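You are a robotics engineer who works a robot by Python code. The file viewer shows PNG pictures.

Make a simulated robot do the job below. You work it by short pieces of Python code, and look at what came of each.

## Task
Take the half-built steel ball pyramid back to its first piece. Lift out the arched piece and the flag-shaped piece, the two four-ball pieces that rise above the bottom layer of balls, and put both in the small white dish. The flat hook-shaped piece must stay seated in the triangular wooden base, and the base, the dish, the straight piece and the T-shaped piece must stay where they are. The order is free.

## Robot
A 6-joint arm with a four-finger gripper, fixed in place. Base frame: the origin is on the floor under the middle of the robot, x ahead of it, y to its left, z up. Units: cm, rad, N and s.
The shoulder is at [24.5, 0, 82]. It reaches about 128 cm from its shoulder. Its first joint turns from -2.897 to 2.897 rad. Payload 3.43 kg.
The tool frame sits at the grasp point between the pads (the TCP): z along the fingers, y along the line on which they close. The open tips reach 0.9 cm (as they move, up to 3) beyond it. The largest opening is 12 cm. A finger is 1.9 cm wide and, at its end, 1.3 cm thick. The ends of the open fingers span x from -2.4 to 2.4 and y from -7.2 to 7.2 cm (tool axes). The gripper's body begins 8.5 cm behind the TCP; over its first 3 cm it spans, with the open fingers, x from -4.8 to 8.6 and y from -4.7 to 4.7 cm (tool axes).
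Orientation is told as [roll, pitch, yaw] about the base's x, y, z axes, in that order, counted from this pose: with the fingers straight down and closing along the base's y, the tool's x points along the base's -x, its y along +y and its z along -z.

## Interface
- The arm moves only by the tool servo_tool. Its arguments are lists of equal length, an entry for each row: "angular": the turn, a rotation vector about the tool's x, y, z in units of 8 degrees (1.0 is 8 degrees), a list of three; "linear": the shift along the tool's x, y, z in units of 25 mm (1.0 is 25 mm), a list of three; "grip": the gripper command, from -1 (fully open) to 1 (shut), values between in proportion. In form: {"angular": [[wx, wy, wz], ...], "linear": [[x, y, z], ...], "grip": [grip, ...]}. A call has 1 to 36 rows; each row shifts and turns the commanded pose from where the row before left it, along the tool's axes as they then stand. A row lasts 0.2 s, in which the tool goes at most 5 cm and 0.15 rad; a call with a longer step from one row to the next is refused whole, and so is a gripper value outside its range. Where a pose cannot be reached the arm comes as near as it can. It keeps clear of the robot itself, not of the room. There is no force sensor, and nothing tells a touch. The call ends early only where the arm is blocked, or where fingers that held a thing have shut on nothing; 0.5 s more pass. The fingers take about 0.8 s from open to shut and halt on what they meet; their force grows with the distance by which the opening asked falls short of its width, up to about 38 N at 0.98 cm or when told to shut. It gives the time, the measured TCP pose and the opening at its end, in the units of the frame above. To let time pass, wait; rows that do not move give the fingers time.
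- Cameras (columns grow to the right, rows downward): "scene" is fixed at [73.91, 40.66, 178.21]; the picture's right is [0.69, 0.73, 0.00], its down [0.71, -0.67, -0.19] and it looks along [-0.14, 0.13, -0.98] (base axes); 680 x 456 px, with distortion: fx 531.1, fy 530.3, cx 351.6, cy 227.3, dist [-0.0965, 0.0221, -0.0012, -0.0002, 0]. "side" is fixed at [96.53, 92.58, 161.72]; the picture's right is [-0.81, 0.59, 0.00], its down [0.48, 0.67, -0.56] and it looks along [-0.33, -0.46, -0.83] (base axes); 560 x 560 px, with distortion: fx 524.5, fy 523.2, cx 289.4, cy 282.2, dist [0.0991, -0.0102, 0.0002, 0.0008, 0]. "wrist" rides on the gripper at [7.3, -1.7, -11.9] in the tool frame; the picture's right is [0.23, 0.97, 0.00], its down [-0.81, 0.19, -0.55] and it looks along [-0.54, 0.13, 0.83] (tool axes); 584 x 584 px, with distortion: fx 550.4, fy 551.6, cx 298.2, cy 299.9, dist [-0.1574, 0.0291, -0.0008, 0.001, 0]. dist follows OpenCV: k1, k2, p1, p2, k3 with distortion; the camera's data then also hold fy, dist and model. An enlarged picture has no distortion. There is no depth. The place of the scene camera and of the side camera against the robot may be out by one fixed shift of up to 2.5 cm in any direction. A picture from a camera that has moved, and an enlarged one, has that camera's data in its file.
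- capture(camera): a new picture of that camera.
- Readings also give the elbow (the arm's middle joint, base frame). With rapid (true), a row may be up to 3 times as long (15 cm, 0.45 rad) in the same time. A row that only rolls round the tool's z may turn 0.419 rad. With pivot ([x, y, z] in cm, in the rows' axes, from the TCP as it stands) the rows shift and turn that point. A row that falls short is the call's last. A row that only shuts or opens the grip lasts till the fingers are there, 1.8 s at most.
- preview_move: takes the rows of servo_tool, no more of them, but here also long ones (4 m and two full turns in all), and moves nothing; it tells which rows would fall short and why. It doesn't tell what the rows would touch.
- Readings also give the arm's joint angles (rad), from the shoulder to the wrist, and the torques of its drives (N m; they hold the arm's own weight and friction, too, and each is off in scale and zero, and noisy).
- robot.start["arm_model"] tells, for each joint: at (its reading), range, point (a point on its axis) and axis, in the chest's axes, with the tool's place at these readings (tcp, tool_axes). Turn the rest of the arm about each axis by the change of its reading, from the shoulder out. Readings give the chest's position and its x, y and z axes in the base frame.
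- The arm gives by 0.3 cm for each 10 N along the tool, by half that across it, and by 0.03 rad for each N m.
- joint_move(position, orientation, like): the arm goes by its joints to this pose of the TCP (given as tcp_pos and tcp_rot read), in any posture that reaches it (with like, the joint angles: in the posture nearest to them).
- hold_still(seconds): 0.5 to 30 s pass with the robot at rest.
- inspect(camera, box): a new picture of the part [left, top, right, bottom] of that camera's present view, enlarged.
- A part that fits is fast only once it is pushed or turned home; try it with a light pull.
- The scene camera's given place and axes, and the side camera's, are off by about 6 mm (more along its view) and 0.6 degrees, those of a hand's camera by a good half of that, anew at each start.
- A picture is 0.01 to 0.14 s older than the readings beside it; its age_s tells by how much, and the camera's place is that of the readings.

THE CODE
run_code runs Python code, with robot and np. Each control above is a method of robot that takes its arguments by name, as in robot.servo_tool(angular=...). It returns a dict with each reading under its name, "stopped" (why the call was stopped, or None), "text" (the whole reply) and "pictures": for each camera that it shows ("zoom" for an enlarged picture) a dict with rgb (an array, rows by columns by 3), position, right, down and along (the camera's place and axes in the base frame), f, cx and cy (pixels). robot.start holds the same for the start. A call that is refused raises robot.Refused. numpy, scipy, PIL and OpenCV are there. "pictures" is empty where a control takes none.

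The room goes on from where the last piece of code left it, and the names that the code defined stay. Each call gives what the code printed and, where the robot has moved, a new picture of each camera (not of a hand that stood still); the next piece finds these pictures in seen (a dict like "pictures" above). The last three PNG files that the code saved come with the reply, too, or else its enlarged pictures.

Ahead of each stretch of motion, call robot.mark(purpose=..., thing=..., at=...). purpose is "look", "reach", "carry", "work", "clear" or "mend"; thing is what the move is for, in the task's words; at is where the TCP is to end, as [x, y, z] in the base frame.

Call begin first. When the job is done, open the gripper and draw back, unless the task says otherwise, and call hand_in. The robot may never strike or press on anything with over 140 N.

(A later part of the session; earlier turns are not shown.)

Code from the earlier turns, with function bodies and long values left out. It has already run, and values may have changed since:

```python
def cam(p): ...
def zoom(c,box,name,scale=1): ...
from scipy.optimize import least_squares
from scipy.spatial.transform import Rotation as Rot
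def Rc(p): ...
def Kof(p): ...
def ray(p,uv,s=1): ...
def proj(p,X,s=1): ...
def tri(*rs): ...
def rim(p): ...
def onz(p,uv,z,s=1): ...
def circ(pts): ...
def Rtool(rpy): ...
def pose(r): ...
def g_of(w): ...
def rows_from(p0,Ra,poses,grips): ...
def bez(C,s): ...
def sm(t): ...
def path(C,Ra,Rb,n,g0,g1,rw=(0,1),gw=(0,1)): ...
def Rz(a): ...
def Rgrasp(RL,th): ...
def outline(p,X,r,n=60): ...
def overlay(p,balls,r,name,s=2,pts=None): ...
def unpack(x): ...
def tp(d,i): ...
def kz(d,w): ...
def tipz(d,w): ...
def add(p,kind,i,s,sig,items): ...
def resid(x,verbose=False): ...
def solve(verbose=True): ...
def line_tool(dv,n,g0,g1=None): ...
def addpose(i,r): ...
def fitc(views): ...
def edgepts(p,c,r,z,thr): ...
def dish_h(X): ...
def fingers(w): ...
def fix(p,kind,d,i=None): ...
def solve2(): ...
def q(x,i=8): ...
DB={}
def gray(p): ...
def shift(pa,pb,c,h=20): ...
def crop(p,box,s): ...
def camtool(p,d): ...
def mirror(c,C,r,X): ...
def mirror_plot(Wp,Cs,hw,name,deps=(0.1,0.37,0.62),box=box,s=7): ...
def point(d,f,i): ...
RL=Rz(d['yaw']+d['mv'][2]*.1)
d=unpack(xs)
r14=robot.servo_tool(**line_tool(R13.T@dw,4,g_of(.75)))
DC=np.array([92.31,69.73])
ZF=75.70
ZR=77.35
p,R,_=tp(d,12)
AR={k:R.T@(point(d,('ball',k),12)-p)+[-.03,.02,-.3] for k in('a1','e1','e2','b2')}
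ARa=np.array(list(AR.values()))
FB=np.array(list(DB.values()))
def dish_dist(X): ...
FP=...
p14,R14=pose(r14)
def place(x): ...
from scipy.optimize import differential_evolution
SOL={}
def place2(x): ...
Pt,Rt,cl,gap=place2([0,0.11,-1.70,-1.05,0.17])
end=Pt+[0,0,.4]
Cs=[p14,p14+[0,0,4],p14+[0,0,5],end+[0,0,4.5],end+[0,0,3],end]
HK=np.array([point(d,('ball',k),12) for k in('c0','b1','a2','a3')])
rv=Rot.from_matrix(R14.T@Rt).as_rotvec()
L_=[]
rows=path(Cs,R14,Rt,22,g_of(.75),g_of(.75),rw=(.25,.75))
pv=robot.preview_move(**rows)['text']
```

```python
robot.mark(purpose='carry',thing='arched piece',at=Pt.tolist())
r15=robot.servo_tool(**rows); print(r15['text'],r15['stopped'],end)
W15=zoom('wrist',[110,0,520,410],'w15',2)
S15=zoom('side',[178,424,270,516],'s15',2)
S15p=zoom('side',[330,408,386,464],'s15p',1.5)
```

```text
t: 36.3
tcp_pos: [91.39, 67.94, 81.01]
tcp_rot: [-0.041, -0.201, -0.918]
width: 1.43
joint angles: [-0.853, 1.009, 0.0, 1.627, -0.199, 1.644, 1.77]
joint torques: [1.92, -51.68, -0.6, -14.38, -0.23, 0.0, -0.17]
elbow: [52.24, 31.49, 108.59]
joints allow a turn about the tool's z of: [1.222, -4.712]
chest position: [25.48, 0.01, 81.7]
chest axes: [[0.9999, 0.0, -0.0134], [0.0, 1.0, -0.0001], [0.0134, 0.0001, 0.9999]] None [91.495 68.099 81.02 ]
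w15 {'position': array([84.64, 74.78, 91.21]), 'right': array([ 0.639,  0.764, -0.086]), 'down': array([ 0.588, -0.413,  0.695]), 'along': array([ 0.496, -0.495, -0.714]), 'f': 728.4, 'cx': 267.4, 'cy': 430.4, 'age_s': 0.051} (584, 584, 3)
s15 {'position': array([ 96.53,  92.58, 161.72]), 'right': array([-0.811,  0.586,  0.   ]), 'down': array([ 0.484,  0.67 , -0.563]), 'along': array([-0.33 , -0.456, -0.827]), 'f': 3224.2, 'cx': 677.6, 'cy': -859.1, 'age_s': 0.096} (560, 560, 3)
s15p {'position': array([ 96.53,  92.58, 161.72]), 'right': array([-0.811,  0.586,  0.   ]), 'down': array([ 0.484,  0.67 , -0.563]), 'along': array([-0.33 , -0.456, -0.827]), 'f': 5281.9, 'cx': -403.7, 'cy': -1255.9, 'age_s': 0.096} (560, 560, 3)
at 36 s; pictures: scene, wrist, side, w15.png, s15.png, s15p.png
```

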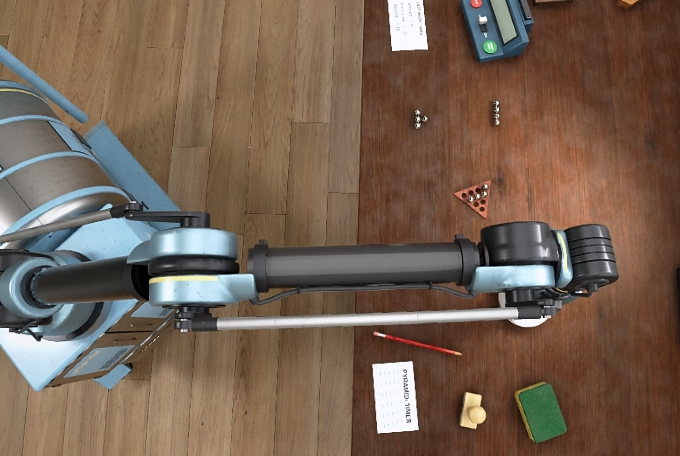

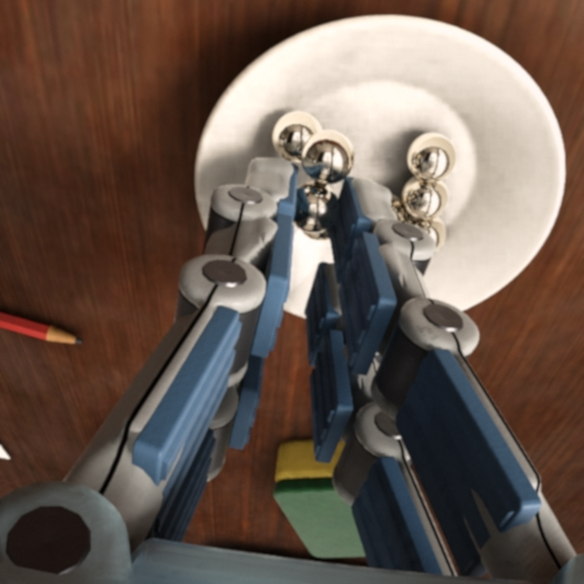

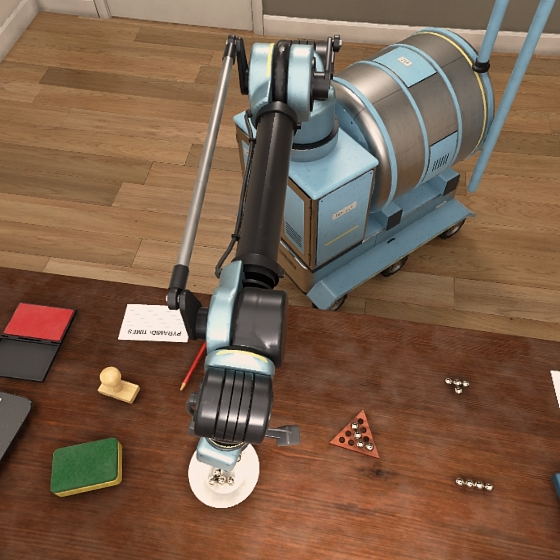

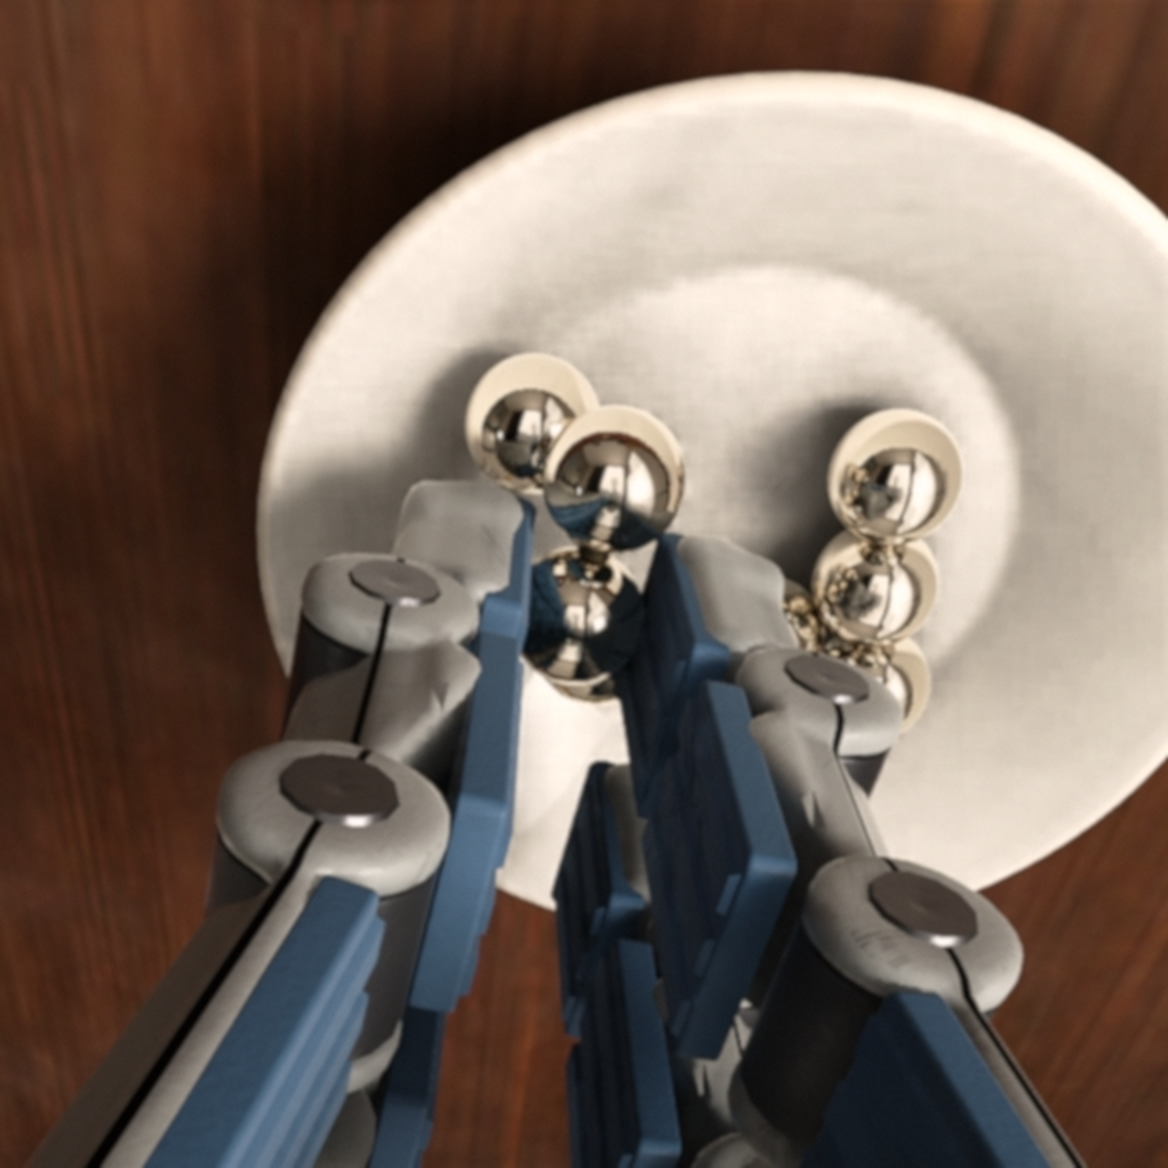

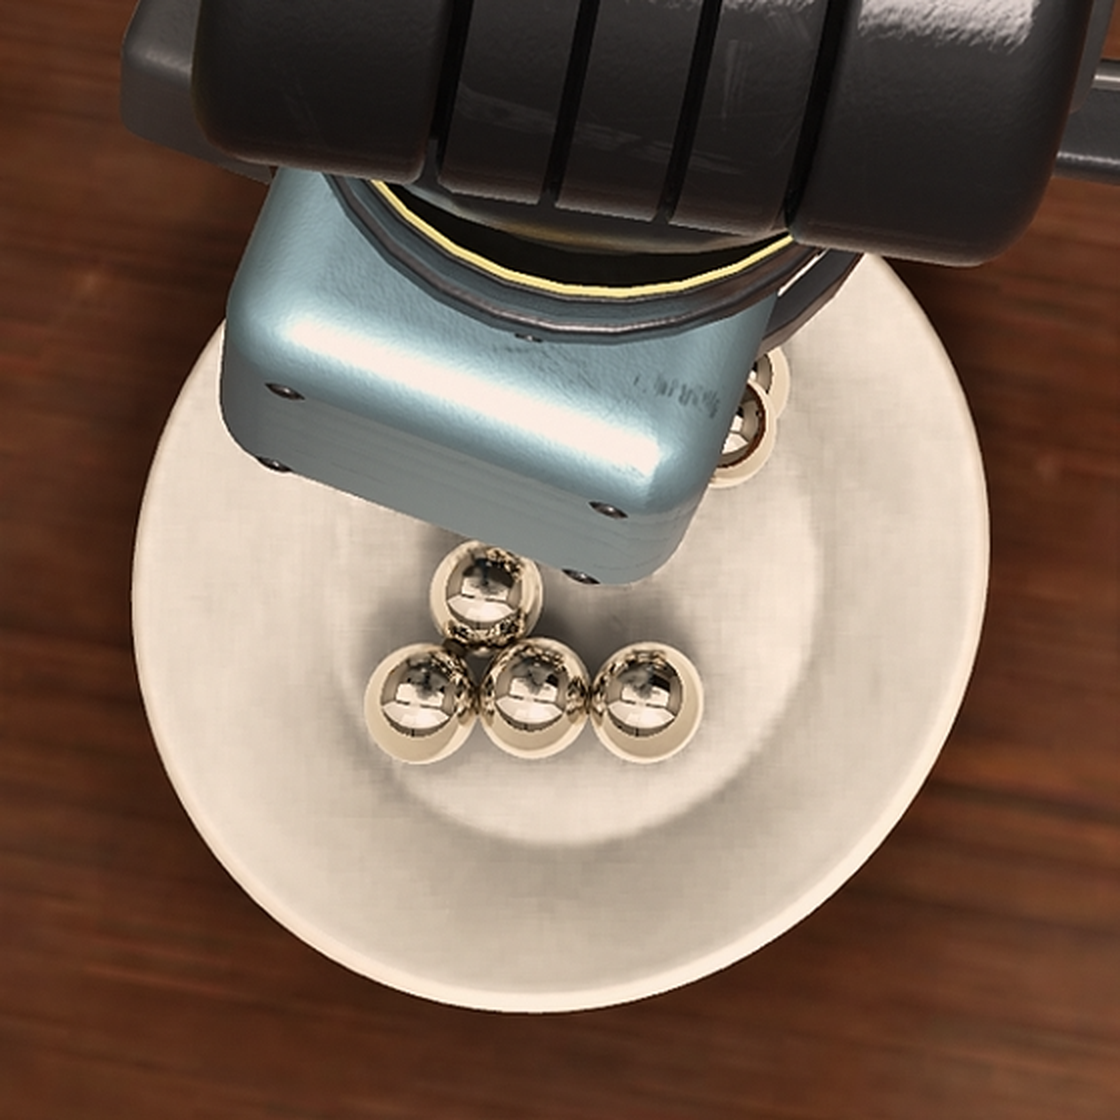

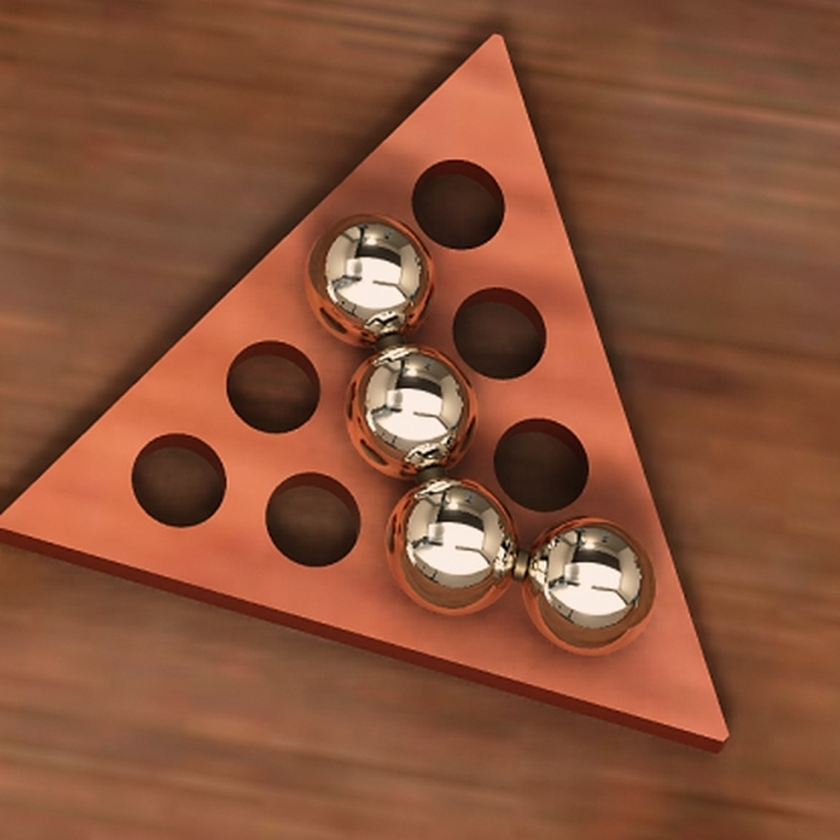

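```python
addpose(15,r15)
def f15(x):
    e=dict(d);e['T15']=x[:3];e['Q15']=x[3:]
    return np.r_[(proj(fix(W15,'w',e,15),np.array([DB['f0']]),2)-[(895,475)]).ravel()/3,(proj(fix(S15,'s',e),np.array([point(e,('scr',-1),15),point(e,('scr',1),15)]),2)-[(275,464),(581,576)]).ravel()/2,x[:3]/.08,x[3:]/.003]
t=least_squares(f15,np.zeros(6)); d['T15']=t.x[:3];d['Q15']=t.x[3:]; p15,R15,_=tp(d,15)
dw=Pt+[0,0,.03]-p15; F=p15+dw+FP@R15.T
print(p15,dw,dish_dist(p15+dw+ARa@R15.T)-.7,dish_dist(F).min(),np.linalg.norm(F[:,None]-FB,axis=2).min()-.7)
assert np.linalg.norm(dw)<.6
robot.mark(purpose='carry',thing='arched piece',at=(p15+dw).tolist())
r16=robot.servo_tool(**line_tool(R15.T@dw,3,g_of(.75))); print(r16['text'],r16['stopped'])
robot.mark(purpose='clear',thing='arched piece',at=(p15+dw).tolist())
ws=[1.15,1.55,2.05]
r17=robot.servo_tool(angular=[[0,0,0]]*3,linear=[[0,0,0]]*3,grip=[g_of(w) for w in ws]); print(r17['text'],r17['stopped'])
W17=zoom('wrist',[150,0,560,410],'w17',2)
```

```text
[91.393 68.046 81.044] [ 0.102  0.053 -0.394] [0.509 1.556 1.252 0.034] 0.5134458561139695 0.37943330339068226
t: 37.1
tcp_pos: [91.46, 67.99, 80.81]
tcp_rot: [-0.041, -0.201, -0.918]
width: 1.43
joint angles: [-0.852, 1.014, 0.0, 1.63, -0.199, 1.644, 1.768]
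joint torques: [2.47, -52.1, -1.26, -14.03, -0.24, 0.05, -0.1]
elbow: [52.13, 31.73, 108.4]
joints allow a turn about the tool's z of: [1.222, -4.712]
chest position: [25.48, 0.01, 81.7]
chest axes: [[0.9999, 0.0, -0.0134], [0.0, 1.0, -0.0001], [0.0134, 0.0001, 0.9999]] None
t: 38.1
tcp_pos: [91.42, 68.02, 80.76]
tcp_rot: [-0.045, -0.2, -0.916]
width: 2.02
joint angles: [-0.852, 1.016, 0.0, 1.628, -0.197, 1.646, 1.768]
joint torques: [2.42, -51.67, -0.52, -13.5, -0.21, 0.02, -0.14]
elbow: [52.37, 31.86, 108.31]
joints allow a turn about the tool's z of: [1.222, -4.712]
chest position: [25.48, -0.0, 81.7]
chest axes: [[0.9999, 0.0, -0.0134], [0.0, 1.0, -0.0001], [0.0134, 0.0001, 0.9999]] None
w17 {'position': array([84.78, 74.99, 90.92]), 'right': array([ 0.64 ,  0.763, -0.088]), 'down': array([ 0.589, -0.413,  0.695]), 'along': array([ 0.494, -0.497, -0.714]), 'f': 724.8, 'cx': 207.8, 'cy': 431.3, 'age_s': 0.024} (584, 584, 3)
at 38 s; pictures: scene, wrist, side, w17.png
```

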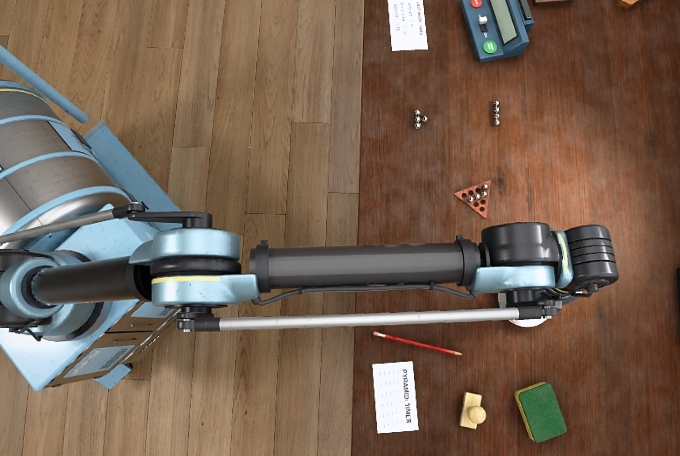

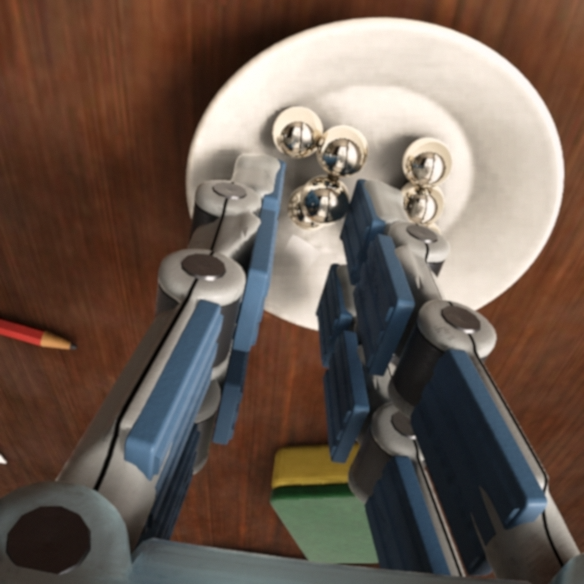

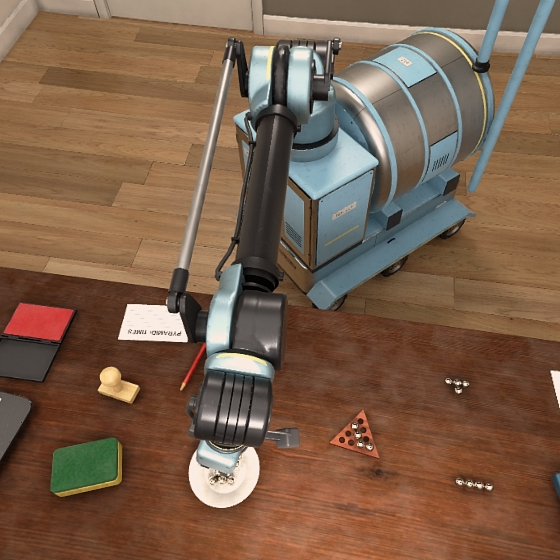

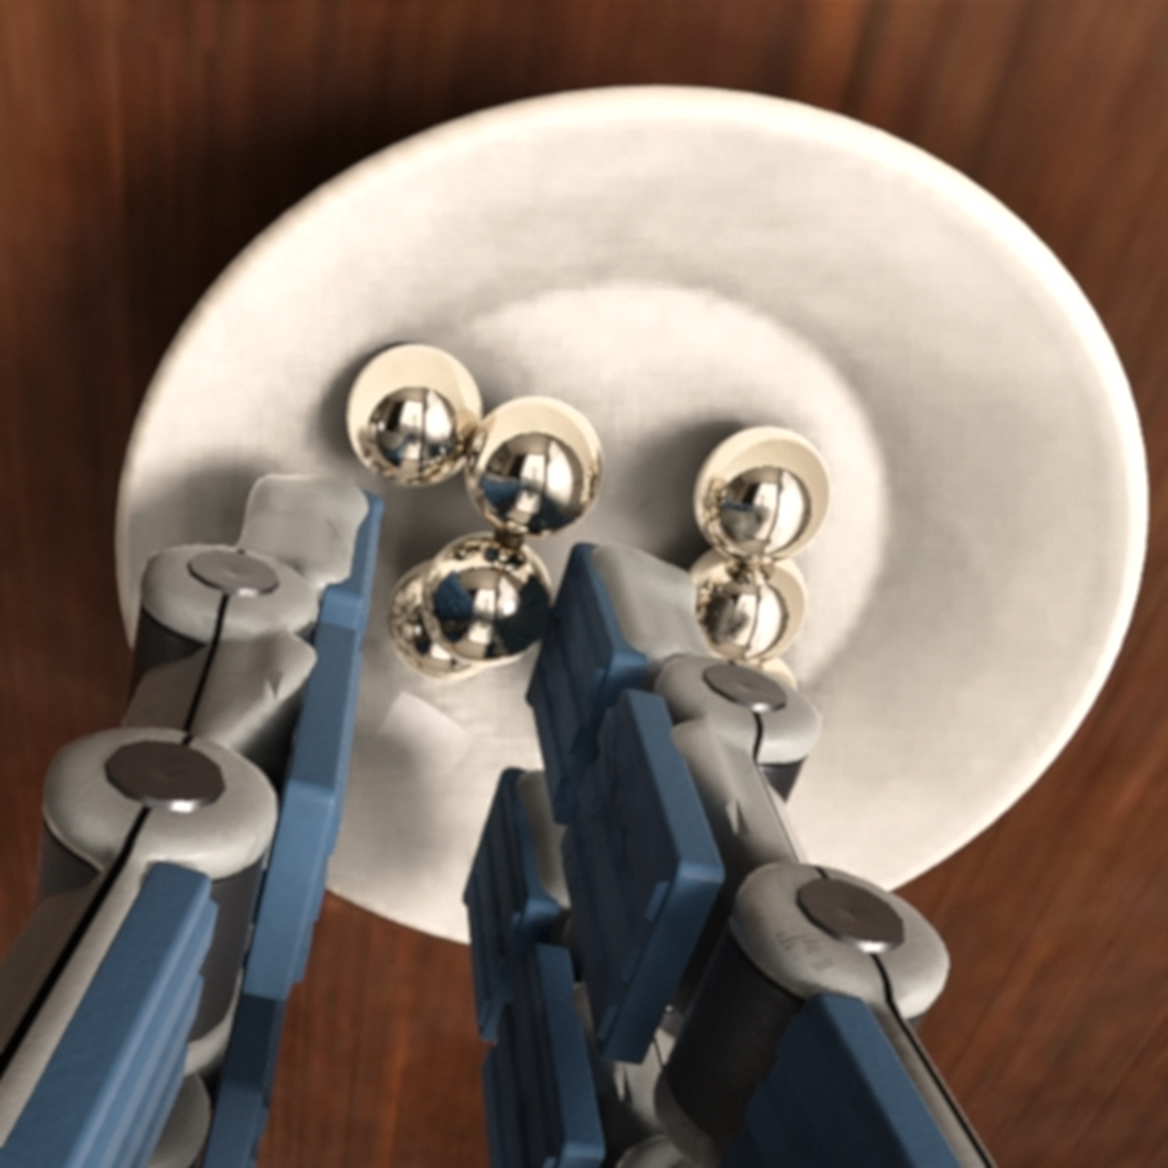

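```python
p17,R17=pose(r17); up=-R17[:,2]+0.15*R17[:,1]
end=p17+np.array([-9,-12,18.])
rows=path([p17,p17+up*2,p17+up*9,p17+[0,0,14],end],R17,Rgrasp(RL,0),18,g_of(2.05),-1,rw=(.35,1),gw=(.42,.8))
pv=robot.preview_move(**rows)['text'];print(pv); assert 'every row' in pv
robot.mark(purpose='clear',thing='arched piece',at=end.tolist())
r18=robot.servo_tool(**rows); print(r18['text'],r18['stopped'])
S18=zoom('side',[184,430,264,510],'s18',1.5)
S18p=zoom('side',[330,408,386,464],'s18p',2)
C18p=zoom('scene',[455,178,500,220],'c18p',2)
```

```text
every row is in reach
t: 42.2
tcp_pos: [82.52, 56.15, 98.85]
tcp_rot: [0.002, -0.003, -0.919]
width: 11.93
joint angles: [-0.785, 0.534, 0.0, 1.585, -0.012, 1.56, 1.705]
joint torques: [3.34, -38.71, -0.29, -14.0, 0.09, -0.12, -0.22]
elbow: [42.44, 17.93, 124.76]
joints allow a turn about the tool's z of: [1.222, -4.712]
chest position: [25.47, -0.0, 81.7]
chest axes: [[0.9999, 0.0, -0.0134], [0.0, 1.0, -0.0001], [0.0134, 0.0001, 0.9999]] None
s18 {'position': array([ 96.53,  92.58, 161.72]), 'right': array([-0.811,  0.586,  0.   ]), 'down': array([ 0.484,  0.67 , -0.563]), 'along': array([-0.33 , -0.456, -0.827]), 'f': 3705.4, 'cx': 736.7, 'cy': -1030.0, 'age_s': 0.102} (560, 560, 3)
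s18p {'position': array([ 96.53,  92.58, 161.72]), 'right': array([-0.811,  0.586,  0.   ]), 'down': array([ 0.484,  0.67 , -0.563]), 'along': array([-0.33 , -0.456, -0.827]), 'f': 5281.9, 'cx': -403.7, 'cy': -1255.9, 'age_s': 0.102} (560, 560, 3)
c18p {'position': array([ 73.91,  40.66, 178.21]), 'right': array([0.687, 0.726, 0.   ]), 'down': array([ 0.713, -0.675, -0.19 ]), 'along': array([-0.138,  0.131, -0.982]), 'f': 5693.1, 'cx': -1018.4, 'cy': 533.3, 'age_s': 0.083} (455, 680, 3)
at 42 s; pictures: scene, wrist, side, s18.png, s18p.png, c18p.png
```

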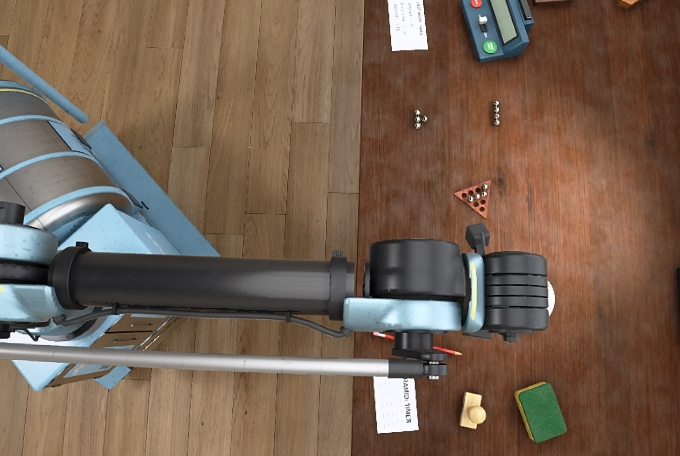

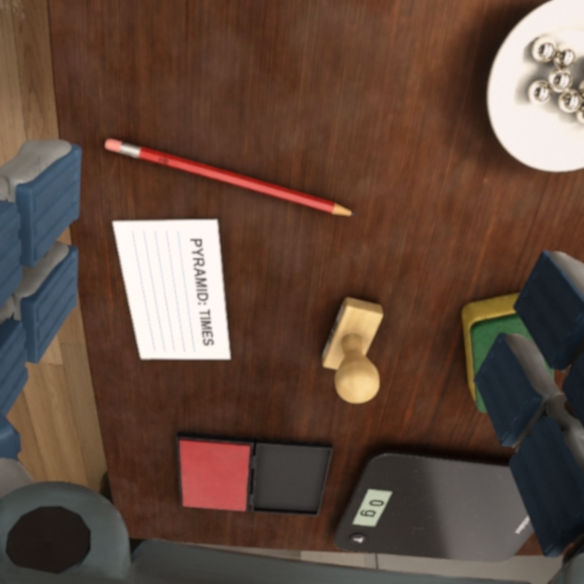

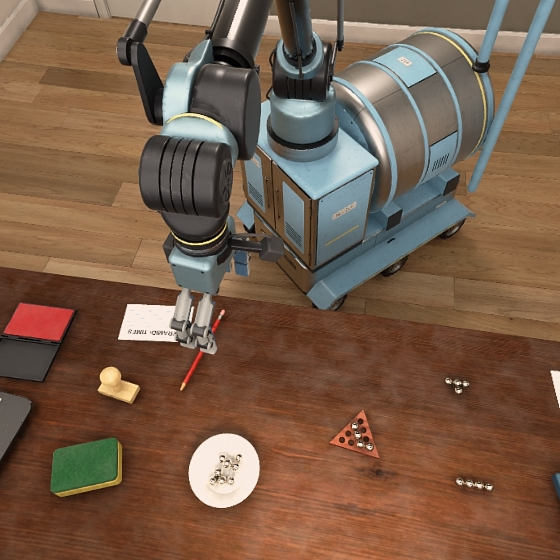

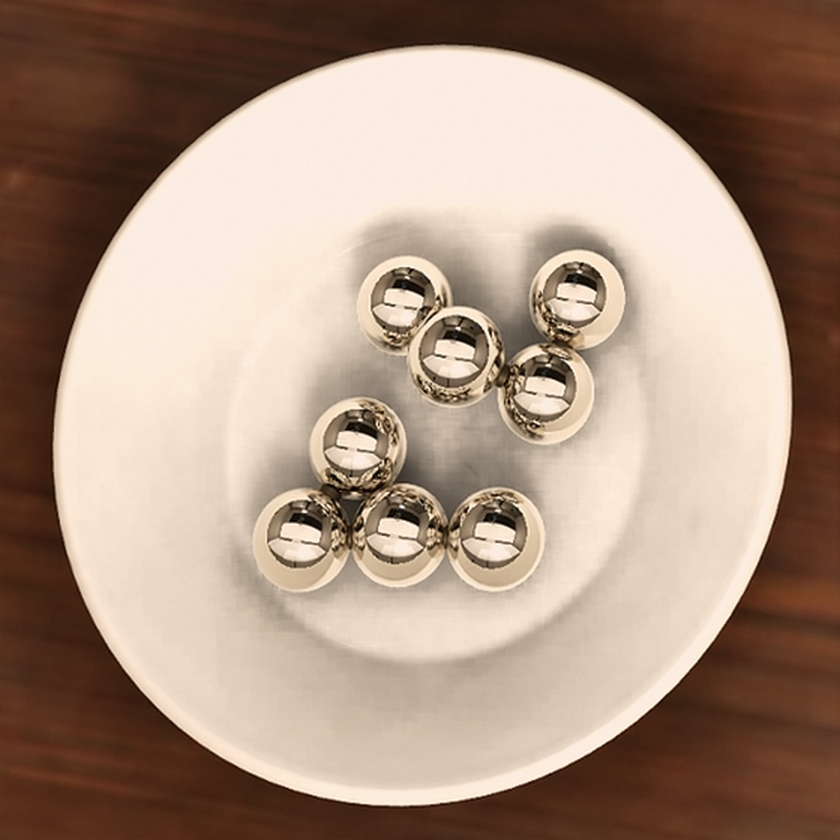

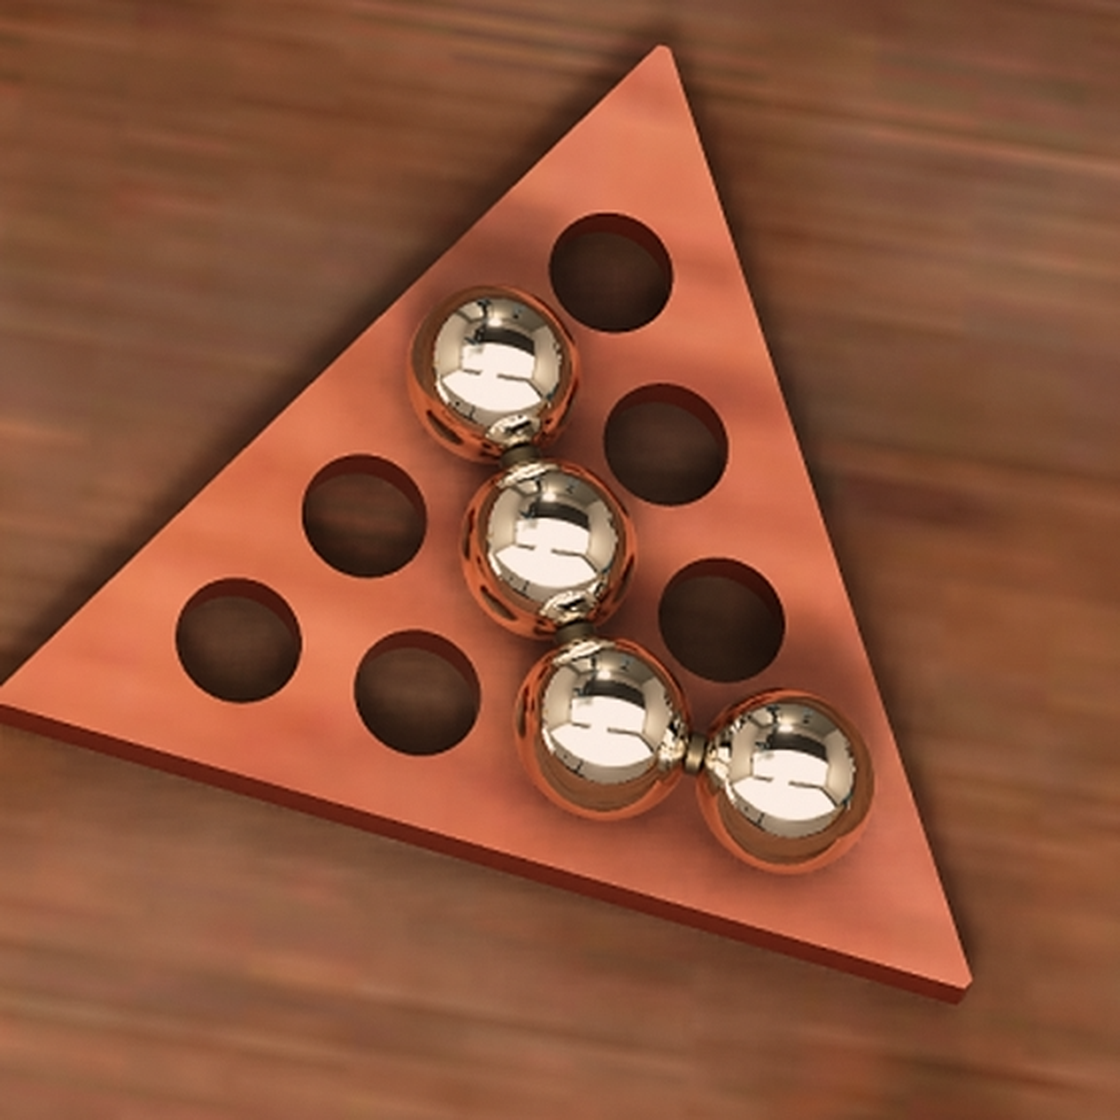

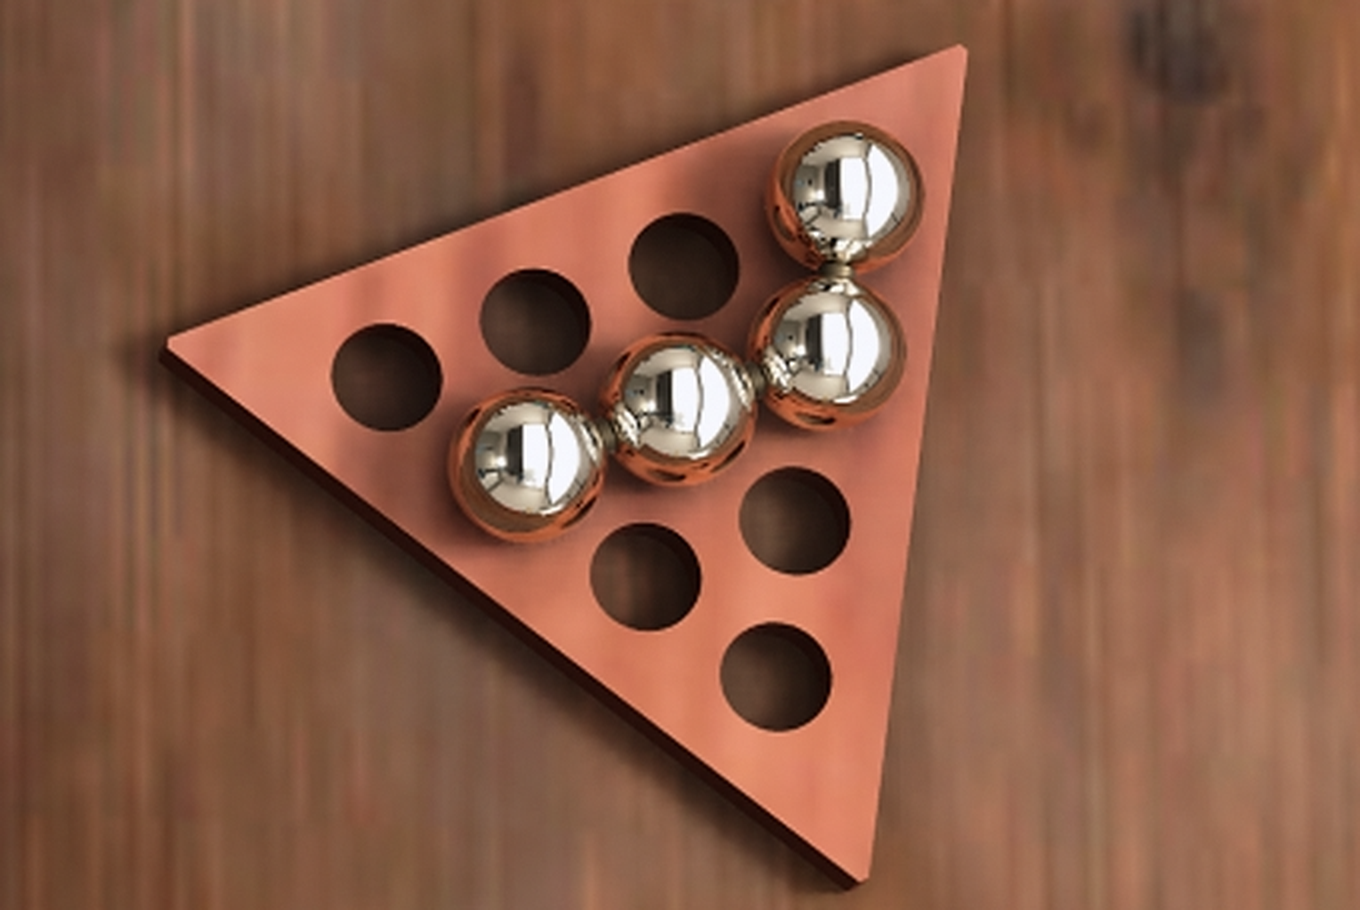

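Request:
hand_in()

```text
Handed in.
```

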